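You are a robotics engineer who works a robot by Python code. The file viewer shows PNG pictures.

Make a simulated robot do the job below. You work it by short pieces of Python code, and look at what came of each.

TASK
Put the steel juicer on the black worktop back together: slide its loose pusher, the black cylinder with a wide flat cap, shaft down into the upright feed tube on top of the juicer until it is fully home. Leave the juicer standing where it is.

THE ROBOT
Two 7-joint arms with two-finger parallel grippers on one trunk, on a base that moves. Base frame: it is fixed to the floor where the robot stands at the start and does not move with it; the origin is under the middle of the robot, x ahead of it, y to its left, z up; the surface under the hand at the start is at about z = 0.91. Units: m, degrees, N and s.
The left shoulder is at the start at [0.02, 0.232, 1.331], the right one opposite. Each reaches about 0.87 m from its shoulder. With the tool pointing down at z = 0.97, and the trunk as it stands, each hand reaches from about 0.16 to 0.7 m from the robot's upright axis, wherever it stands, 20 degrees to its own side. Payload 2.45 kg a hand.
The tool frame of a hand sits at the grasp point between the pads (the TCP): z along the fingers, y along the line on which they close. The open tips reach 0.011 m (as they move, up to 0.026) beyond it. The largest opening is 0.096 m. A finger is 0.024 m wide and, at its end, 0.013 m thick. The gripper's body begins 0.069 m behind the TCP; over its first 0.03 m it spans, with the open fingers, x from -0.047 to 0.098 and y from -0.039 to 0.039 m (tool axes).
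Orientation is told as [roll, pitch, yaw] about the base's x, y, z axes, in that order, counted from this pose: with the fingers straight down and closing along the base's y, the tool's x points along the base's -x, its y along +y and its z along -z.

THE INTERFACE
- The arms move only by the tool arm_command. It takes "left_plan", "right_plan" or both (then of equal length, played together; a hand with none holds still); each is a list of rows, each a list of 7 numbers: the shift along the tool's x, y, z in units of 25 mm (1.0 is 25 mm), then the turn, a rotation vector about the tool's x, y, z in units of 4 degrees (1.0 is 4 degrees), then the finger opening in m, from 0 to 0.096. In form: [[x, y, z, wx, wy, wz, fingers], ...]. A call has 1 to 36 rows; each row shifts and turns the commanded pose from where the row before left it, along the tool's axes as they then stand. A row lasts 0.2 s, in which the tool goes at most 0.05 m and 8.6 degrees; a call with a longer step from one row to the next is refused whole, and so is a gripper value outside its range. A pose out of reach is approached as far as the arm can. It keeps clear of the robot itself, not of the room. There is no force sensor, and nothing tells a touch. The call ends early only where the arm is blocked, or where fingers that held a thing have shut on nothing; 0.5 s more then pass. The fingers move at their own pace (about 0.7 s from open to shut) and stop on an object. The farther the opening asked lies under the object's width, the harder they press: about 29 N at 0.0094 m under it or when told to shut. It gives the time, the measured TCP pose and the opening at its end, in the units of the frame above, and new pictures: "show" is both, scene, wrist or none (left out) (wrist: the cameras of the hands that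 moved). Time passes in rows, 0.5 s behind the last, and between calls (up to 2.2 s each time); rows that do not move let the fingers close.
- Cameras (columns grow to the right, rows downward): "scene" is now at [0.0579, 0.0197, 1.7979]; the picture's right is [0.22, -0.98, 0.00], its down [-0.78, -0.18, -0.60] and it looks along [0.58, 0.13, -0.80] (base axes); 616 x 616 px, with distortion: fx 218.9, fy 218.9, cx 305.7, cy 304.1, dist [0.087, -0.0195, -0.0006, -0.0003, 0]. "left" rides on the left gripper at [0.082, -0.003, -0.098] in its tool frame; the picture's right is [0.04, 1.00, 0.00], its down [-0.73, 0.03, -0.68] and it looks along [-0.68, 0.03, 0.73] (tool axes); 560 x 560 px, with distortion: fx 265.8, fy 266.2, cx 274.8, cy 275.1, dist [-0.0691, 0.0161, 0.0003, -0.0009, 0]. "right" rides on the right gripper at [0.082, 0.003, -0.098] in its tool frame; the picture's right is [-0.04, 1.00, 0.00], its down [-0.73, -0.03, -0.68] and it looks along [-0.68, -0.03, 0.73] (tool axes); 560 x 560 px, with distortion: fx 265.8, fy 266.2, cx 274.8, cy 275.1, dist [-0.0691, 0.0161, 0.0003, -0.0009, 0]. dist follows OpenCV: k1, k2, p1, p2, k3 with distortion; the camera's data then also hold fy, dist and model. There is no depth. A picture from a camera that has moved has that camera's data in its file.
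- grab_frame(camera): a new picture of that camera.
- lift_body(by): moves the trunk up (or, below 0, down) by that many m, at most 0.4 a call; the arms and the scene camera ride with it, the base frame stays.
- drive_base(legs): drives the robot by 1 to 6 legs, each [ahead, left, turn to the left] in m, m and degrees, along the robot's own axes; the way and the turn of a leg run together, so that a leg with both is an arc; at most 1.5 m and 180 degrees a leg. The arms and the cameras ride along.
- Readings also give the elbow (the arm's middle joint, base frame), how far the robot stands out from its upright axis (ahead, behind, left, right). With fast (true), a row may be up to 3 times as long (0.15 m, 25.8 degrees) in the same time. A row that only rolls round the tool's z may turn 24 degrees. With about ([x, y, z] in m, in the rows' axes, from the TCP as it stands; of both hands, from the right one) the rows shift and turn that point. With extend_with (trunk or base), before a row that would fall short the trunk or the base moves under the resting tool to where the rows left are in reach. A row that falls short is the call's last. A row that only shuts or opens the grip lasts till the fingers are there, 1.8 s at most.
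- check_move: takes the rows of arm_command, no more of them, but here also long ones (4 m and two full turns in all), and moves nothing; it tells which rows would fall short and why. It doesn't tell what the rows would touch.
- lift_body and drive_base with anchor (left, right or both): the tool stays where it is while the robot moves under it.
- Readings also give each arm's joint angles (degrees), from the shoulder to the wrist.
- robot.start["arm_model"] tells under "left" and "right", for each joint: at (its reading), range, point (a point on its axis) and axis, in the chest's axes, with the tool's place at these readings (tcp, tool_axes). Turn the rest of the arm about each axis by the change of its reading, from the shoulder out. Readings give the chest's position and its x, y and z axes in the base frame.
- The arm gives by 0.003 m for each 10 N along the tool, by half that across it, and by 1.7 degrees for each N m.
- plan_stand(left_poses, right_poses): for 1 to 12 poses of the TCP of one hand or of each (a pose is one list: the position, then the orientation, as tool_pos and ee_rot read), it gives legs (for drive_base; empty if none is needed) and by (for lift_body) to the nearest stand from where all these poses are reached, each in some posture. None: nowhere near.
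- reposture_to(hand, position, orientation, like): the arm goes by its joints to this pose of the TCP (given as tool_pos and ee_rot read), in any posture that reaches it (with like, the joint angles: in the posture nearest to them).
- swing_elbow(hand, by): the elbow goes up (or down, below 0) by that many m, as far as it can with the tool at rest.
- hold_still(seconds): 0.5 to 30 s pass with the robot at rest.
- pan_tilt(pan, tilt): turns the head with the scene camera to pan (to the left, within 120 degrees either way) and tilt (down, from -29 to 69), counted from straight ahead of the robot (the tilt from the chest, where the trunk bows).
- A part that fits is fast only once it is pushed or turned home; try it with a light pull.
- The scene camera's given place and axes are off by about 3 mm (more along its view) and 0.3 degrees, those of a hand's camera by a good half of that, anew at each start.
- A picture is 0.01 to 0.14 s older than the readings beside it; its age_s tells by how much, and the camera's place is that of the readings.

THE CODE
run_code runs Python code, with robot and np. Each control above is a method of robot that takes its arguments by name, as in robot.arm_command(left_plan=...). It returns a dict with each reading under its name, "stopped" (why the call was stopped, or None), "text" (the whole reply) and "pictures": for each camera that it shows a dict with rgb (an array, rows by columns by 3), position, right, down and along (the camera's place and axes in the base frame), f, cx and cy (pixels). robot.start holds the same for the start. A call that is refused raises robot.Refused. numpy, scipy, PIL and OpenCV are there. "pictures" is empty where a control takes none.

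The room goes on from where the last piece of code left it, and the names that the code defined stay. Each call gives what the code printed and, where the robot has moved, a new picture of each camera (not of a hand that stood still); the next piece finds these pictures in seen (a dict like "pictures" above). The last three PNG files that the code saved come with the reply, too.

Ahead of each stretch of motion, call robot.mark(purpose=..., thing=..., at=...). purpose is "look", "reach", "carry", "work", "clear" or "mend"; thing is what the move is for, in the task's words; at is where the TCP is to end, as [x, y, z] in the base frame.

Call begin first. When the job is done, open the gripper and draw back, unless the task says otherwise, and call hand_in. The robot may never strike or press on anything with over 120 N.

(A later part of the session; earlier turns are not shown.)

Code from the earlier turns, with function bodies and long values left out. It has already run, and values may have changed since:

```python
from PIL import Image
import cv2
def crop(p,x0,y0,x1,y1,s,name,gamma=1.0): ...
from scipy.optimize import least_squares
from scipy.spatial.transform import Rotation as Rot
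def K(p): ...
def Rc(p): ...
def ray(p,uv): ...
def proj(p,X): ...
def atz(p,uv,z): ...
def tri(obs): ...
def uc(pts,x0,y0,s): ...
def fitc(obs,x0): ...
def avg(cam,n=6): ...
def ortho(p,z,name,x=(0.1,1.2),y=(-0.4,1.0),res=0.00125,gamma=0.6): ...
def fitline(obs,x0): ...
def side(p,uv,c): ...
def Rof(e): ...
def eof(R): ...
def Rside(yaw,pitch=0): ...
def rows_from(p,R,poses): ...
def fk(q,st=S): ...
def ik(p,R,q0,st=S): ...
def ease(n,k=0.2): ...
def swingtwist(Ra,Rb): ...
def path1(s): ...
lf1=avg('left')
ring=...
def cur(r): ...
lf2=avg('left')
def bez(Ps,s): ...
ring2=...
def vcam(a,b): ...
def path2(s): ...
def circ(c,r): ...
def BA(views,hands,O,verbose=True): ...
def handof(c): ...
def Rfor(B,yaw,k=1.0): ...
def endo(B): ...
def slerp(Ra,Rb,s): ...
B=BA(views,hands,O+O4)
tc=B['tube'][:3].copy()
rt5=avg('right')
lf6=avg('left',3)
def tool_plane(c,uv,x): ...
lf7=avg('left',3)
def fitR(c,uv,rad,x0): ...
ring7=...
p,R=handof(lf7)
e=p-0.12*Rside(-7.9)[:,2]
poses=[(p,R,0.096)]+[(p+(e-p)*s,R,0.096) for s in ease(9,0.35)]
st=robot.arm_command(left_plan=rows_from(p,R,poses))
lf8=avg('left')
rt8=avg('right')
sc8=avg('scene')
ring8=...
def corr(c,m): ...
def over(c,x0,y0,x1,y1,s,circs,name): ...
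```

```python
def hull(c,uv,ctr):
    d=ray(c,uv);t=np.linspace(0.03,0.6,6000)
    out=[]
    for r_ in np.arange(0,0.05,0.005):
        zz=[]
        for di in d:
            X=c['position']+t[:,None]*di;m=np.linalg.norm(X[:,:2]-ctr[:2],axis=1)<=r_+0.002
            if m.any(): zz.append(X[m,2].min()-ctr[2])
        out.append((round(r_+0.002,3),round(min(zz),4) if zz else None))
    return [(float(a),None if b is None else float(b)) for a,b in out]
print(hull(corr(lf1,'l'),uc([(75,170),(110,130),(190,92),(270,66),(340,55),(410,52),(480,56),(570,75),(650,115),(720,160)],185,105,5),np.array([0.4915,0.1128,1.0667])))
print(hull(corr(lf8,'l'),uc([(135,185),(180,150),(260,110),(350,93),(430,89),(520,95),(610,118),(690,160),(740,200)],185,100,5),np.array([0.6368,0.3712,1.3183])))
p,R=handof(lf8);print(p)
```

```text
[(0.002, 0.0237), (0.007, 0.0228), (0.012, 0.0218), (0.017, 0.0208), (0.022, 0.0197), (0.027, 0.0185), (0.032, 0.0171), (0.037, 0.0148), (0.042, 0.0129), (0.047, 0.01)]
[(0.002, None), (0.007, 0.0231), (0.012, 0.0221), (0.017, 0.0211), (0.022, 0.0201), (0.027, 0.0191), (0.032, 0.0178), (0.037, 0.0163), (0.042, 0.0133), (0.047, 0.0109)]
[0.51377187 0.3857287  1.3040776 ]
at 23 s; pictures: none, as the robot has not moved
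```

```python
fw=Rside(-7.9)[:,2];Rp=Rside(-7.9)
top=np.array([0.6345,0.3725,1.361])-0.010*fw
poses=[(bez([p,p+[0,0,0.085],top-0.04*fw+[0,0,0.035],top],s),slerp(R,Rp,s),max(0.016,0.096-0.2*s)) for s in ease(10,0.3)]
for a,b,g_ in poses: print(round(np.linalg.norm(a[:2]-tc[:2])-0.026,3),round(a[2]-0.012-1.319,3))
poses+=[(np.r_[top[:2],z],Rp,0.016) for z in (1.357,1.354,1.351,1.349)]
rows=rows_from(p,R,poses);ck=robot.check_move(left_plan=rows)['text'];print(ck)
if ck.startswith('every'):
    robot.mark(purpose="reach",thing="pusher cap",at=top.tolist())
    st=robot.arm_command(left_plan=rows[:10])
    lf9=avg('left',1);rt9=avg('right',4);p,R=handof(lf9);print(p)
    e=np.r_[p[:2],1.349]
    robot.mark(purpose="work",thing="press the pusher home",at=e.tolist())
    st=robot.arm_command(left_plan=rows_from(p,R,[(p+(e-p)*s,R,0.016) for s in (0.3,0.6,0.85,1)]));print(st['text'])
    lf10=avg('left',2);rt10=avg('right');print(handof(lf10))
    crop(rt9,450,260,560,380,8,'a.png',0.6);crop(rt10,450,260,560,380,8,'b.png',0.6)
```

```text
0.096 -0.021
0.094 -0.005
0.087 0.017
0.073 0.036
0.055 0.047
0.035 0.05
0.013 0.046
-0.003 0.039
-0.013 0.032
-0.016 0.03
every row is in reach
[0.62539658 0.37582554 1.36207978]
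t: 26.9
left_tool_pos: [0.6226, 0.38, 1.3497]
left_ee_rot: [167.0, 89.9, -20.5]
left_gripper_width: 0.0154
left_joint angles: [42.6, 63.6, -26.1, 109.9, 28.5, -33.9, -136.8]
left_elbow: [0.1548, 0.5341, 1.2276]
right_tool_pos: [0.3825, 0.0242, 1.4731]
right_ee_rot: [-0.1, 0.1, -0.1]
right_gripper_width: 0.096
right_joint angles: [132.1, 9.0, -86.2, 75.1, 129.1, -108.5, 74.1]
right_elbow: [0.2745, -0.2589, 1.5607]
left joints allow a turn about the tool's z of: [110.0, -360.0]
trunk travel left (down, up): [-0.498, 0.069]
robot x, y, heading: [0.001, -0.0006, 0.1]
stands out: [0.652, 0.276, 0.617, 0.32]
chest position: [0.0039, 0.0041, 1.3308]
chest axes: [[1.0, 0.0, -0.0052], [0.0, 1.0, -0.0024], [0.0052, 0.0024, 1.0]]
head pan, tilt: [12.5, 53.3]
(array([0.62399367, 0.37716778, 1.34882511]), array([[ 0.00012695, -0.13283745,  0.99113783],
       [ 0.00055609, -0.99113767, -0.1328375 ],
       [ 0.99999984,  0.00056802, -0.00005196]]))
at 27 s; pictures: scene, left, a.png, b.png
```

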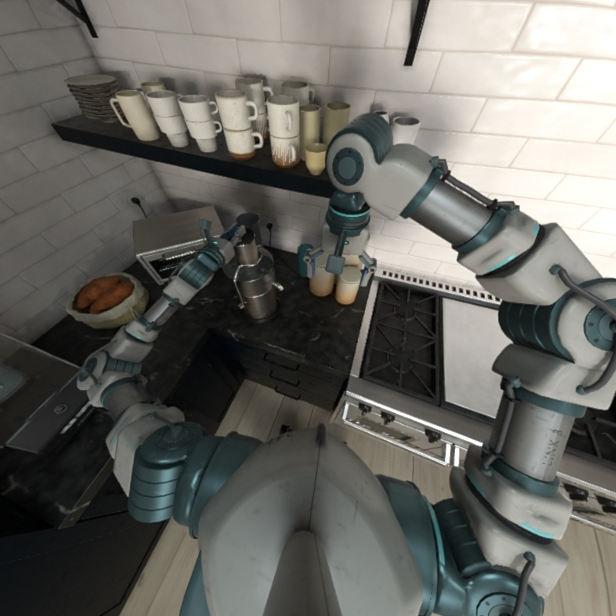

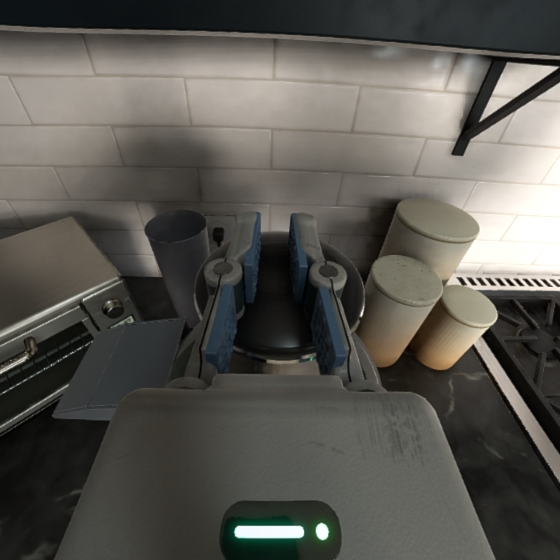

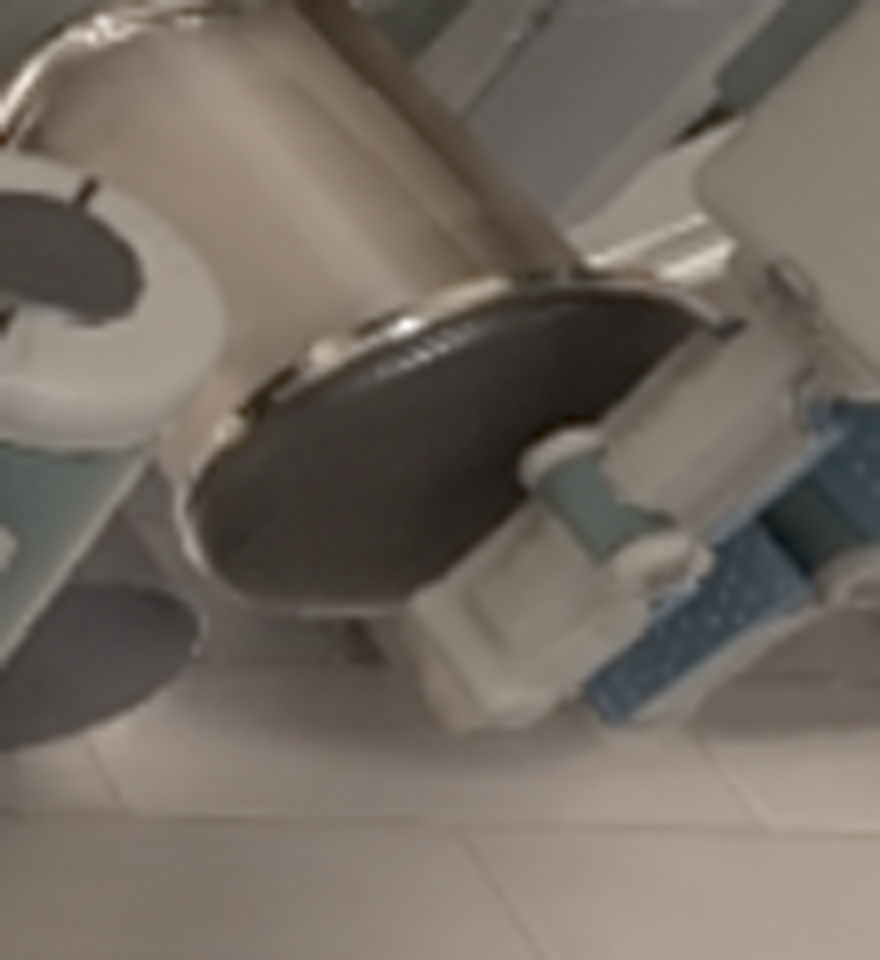

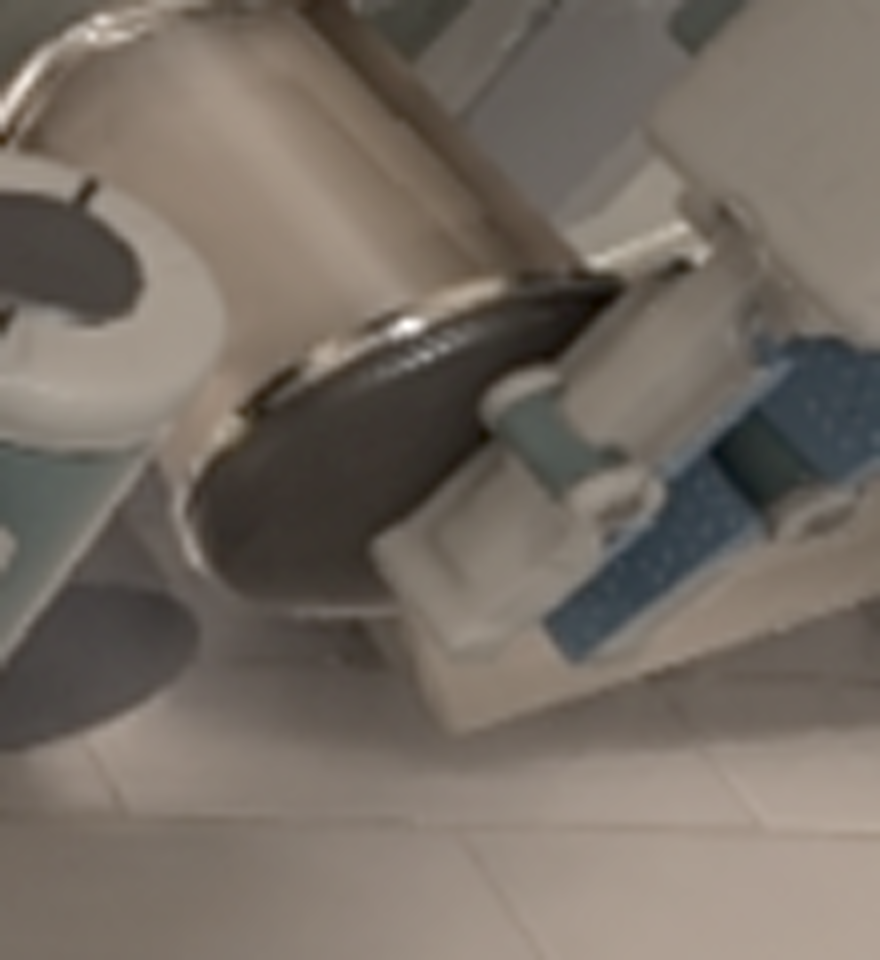

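```python
p,R=handof(lf10);e=p-[0,0,0.004]
robot.mark(purpose="work",thing="press the pusher home",at=e.tolist())
st=robot.arm_command(left_plan=rows_from(p,R,[(p+(e-p)*s,R,0.016) for s in (0.5,1)]));print(st['text'])
lf11=avg('left',2);rt11=avg('right');print(handof(lf11))
crop(rt11,450,260,560,380,8,'a.png',0.6)
crop(lf10,170,200,390,390,4,'b.png',0.5);crop(lf11,170,200,390,390,4,'c.png',0.5)
```

```text
t: 27.4
left_tool_pos: [0.6226, 0.3799, 1.3497]
left_ee_rot: [-161.0, 89.8, 11.4]
left_gripper_width: 0.0154
left_joint angles: [42.5, 63.4, -26.1, 109.8, 28.2, -33.8, -136.8]
left_elbow: [0.1505, 0.5335, 1.2296]
right_tool_pos: [0.3817, 0.0242, 1.473]
right_ee_rot: [-0.1, 0.1, -0.1]
right_gripper_width: 0.096
right_joint angles: [132.1, 9.0, -86.3, 75.0, 129.1, -108.5, 74.1]
right_elbow: [0.2745, -0.2589, 1.5607]
left joints allow a turn about the tool's z of: [110.0, -360.0]
trunk travel left (down, up): [-0.498, 0.069]
robot x, y, heading: [0.001, -0.0006, 0.1]
stands out: [0.652, 0.276, 0.616, 0.319]
chest position: [0.0033, 0.003, 1.3303]
chest axes: [[1.0, 0.0, -0.0047], [-0.0001, 1.0, -0.0024], [0.0047, 0.0024, 1.0]]
head pan, tilt: [12.5, 53.3]
(array([0.62359053, 0.37557978, 1.34853281]), array([[-0.00354274, -0.13295908,  0.9911152 ],
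       [-0.00219545, -0.99111799, -0.13296731],
       [ 0.99999131, -0.00264701,  0.00321937]]))
at 27 s; pictures: scene, left, a.png, b.png, c.png
```

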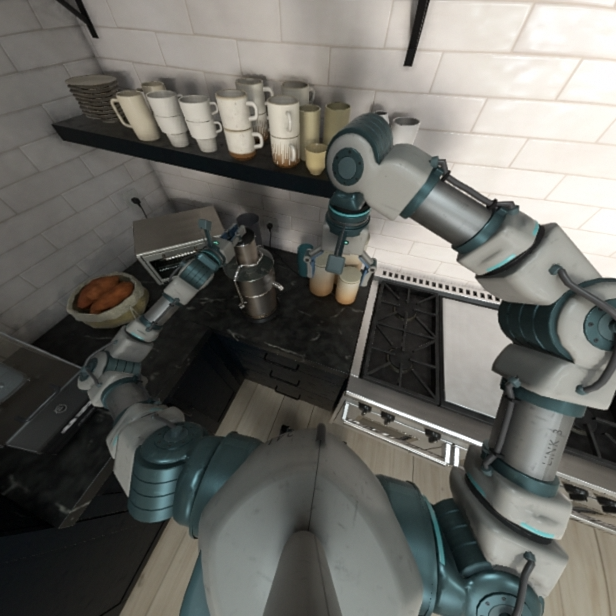

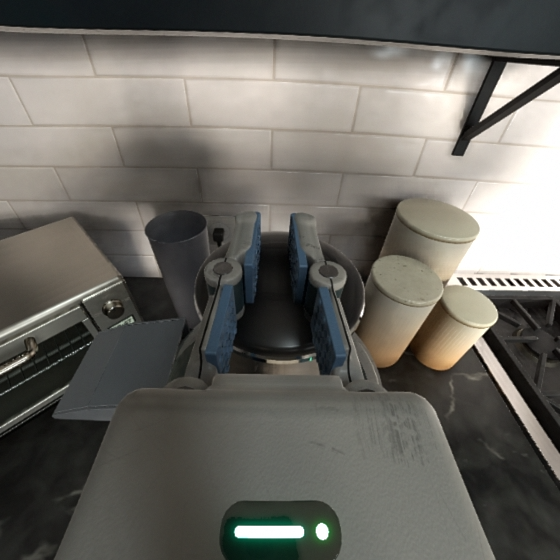

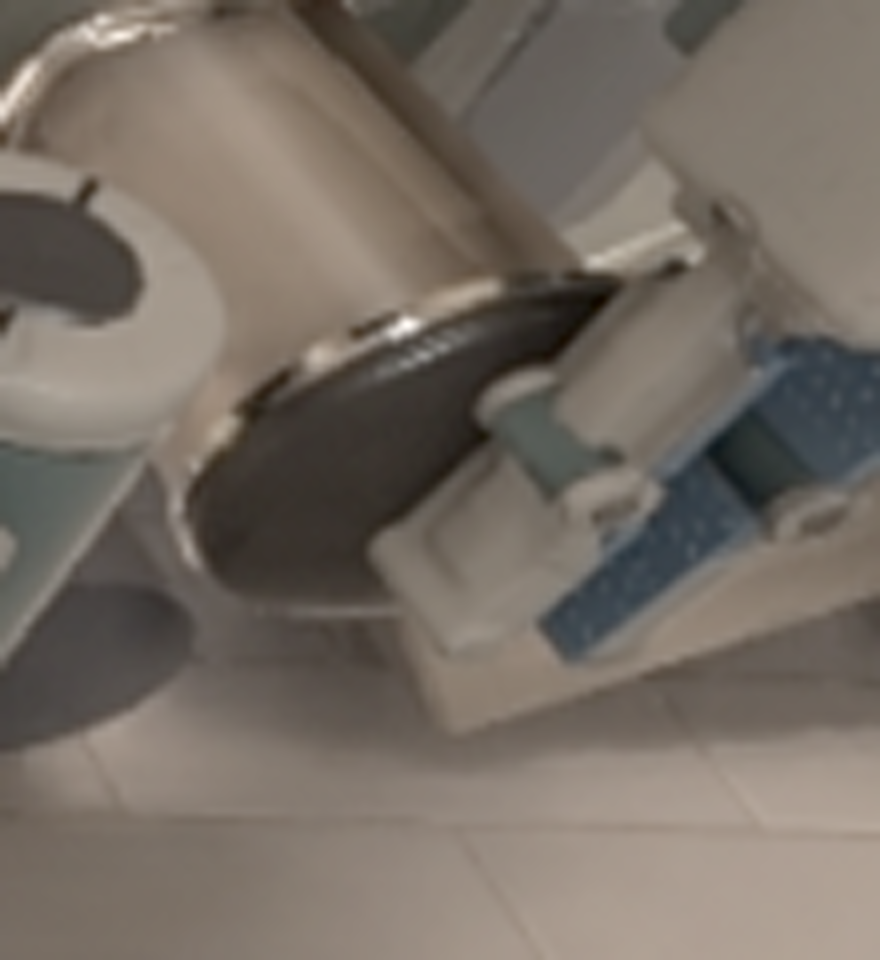

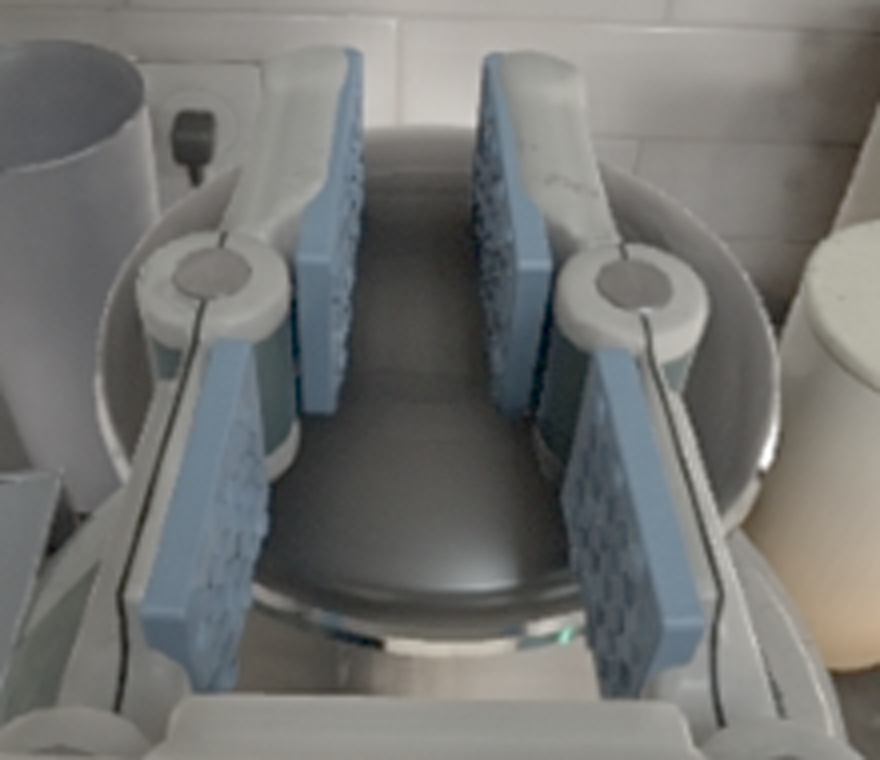

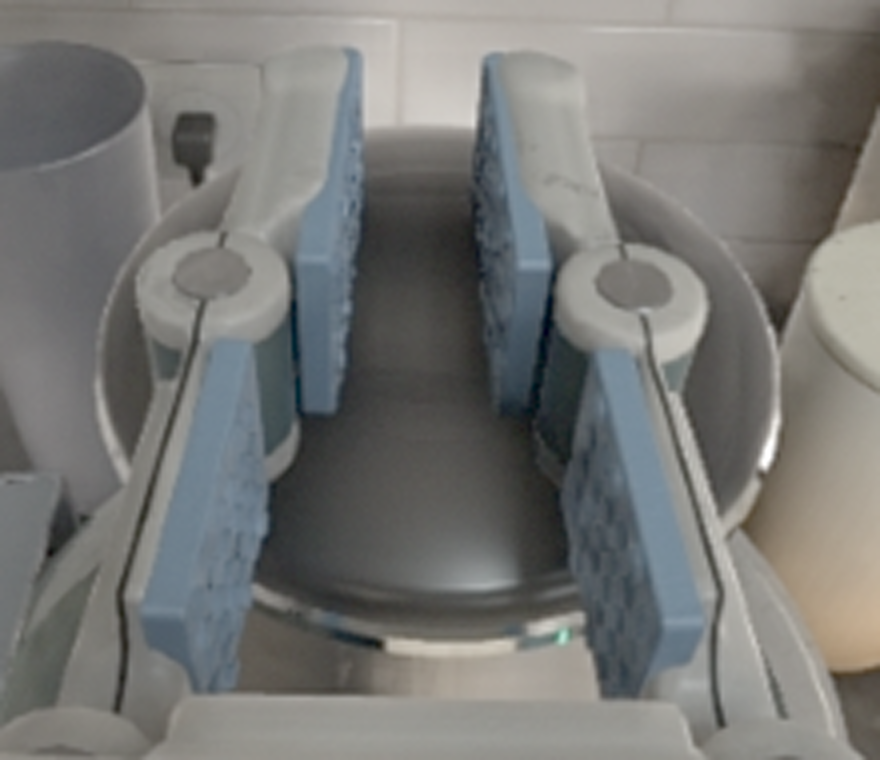

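```python
p,R=handof(lf11);e=p-0.115*fw+[0,0,0.04]
poses=[(bez([p,p+[0,0,0.04],e],s),R,min(0.096,0.016+0.14*max(0,s-0.13))) for s in ease(8,0.3)]
robot.mark(purpose="clear",thing="pusher",at=e.tolist())
st=robot.arm_command(left_plan=rows_from(p,R,poses));print(st['text'])
rt12=avg('right',3);sc12=avg('scene',3)
crop(rt12,340,130,560,380,4,'a.png',0.6);crop(sc12,200,200,360,360,6,'b.png',0.6)
```

```text
t: 29.6
left_tool_pos: [0.5094, 0.3936, 1.3837]
left_ee_rot: [-104.8, 89.8, 67.4]
left_gripper_width: 0.0961
left_joint angles: [27.4, 100.3, -21.9, 128.8, 7.6, -26.8, -87.1]
left_elbow: [0.024, 0.5738, 1.3869]
right_tool_pos: [0.3837, 0.0248, 1.4734]
right_ee_rot: [-0.1, 0.1, -0.1]
right_gripper_width: 0.096
right_joint angles: [132.1, 9.0, -86.3, 74.8, 129.1, -108.6, 73.9]
right_elbow: [0.2736, -0.2543, 1.5629]
left joints allow a turn about the tool's z of: [170.0, -270.0]
trunk travel left (down, up): [-0.498, 0.069]
robot x, y, heading: [0.0009, -0.0007, 0.1]
stands out: [0.528, 0.276, 0.65, 0.319]
chest position: [0.0038, 0.0028, 1.3297]
chest axes: [[1.0, 0.0001, -0.0052], [-0.0001, 1.0, -0.0028], [0.0052, 0.0028, 1.0]]
head pan, tilt: [12.5, 53.3]
at 30 s; pictures: scene, left, a.png, b.png
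```

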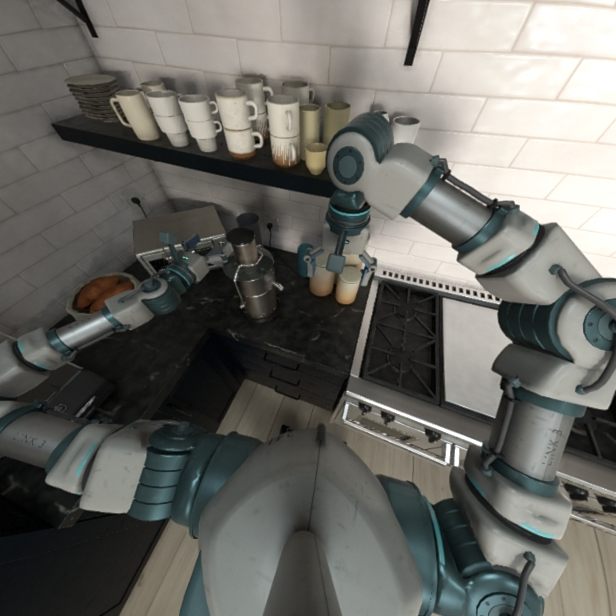

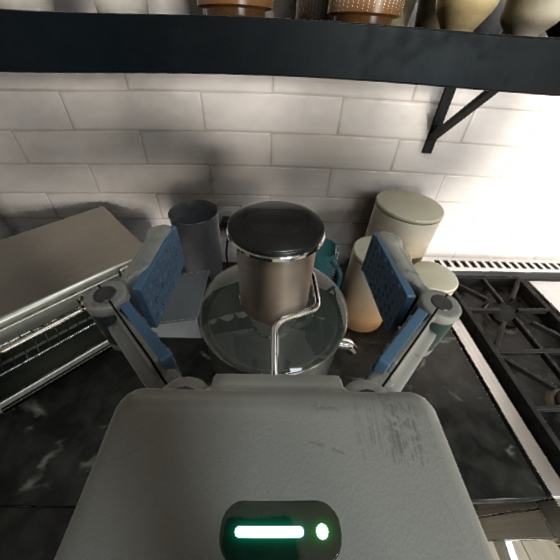

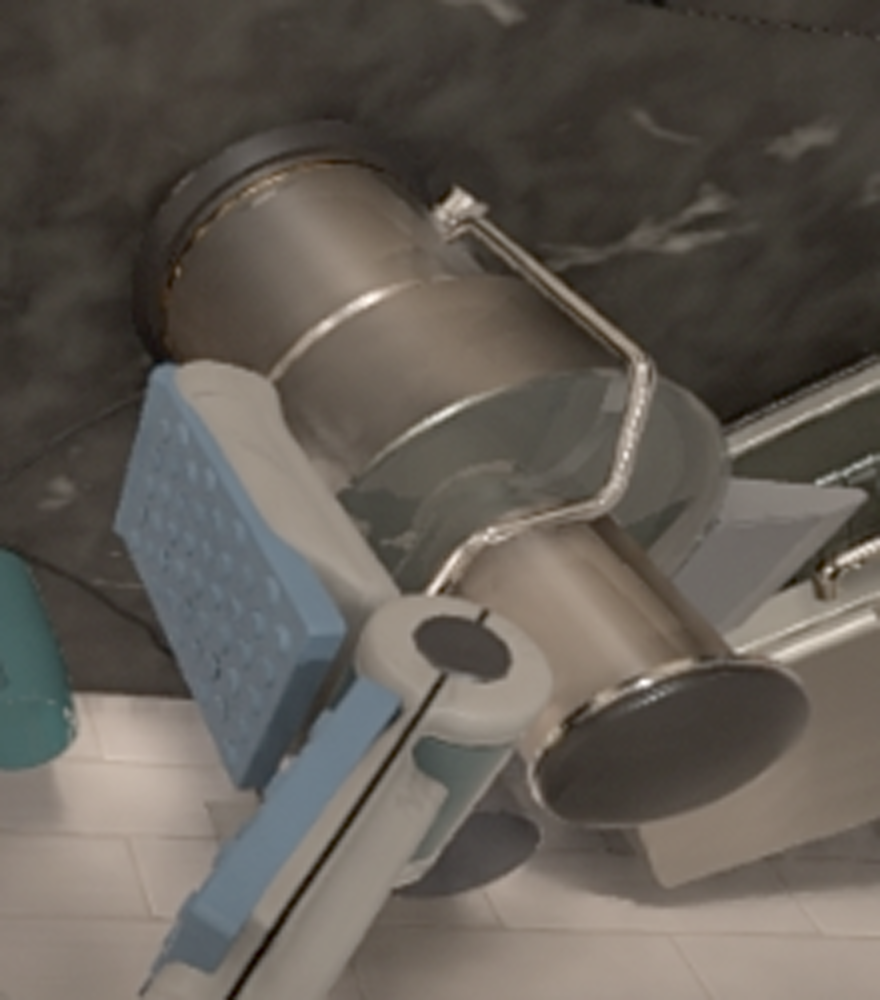

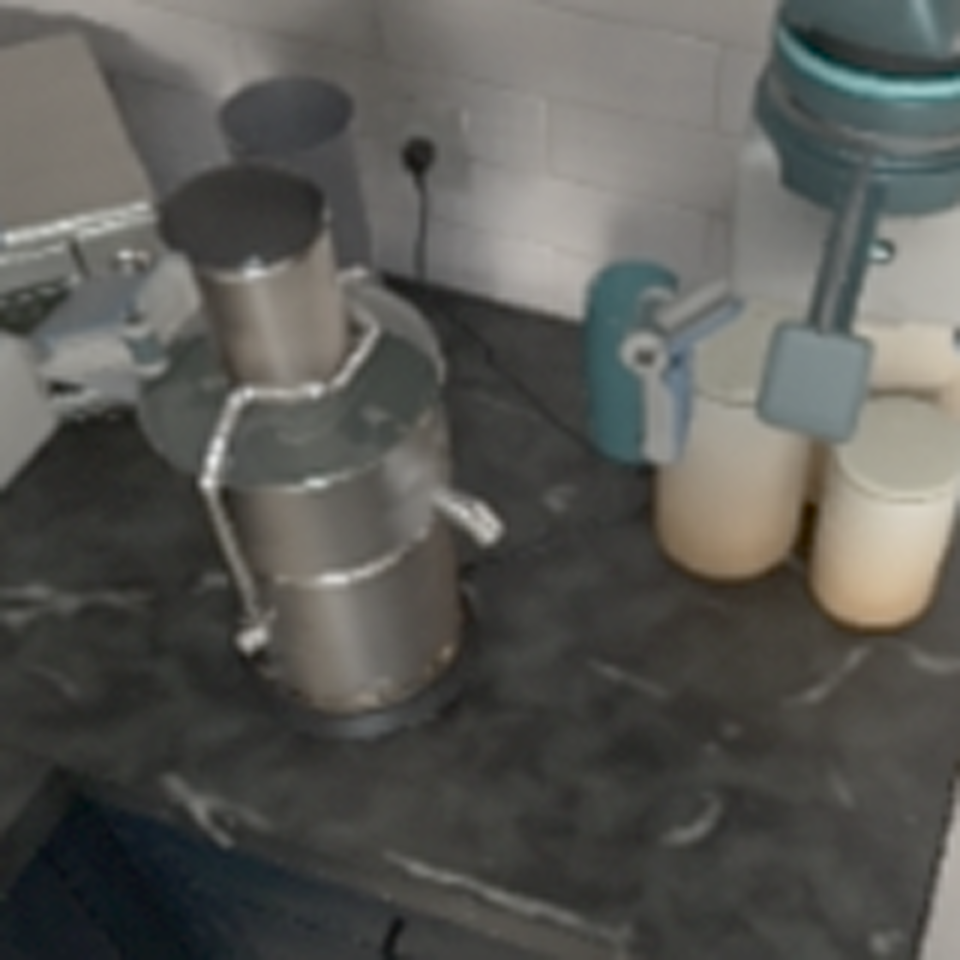

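Request:
hand_in()

```text
Handed in.
```

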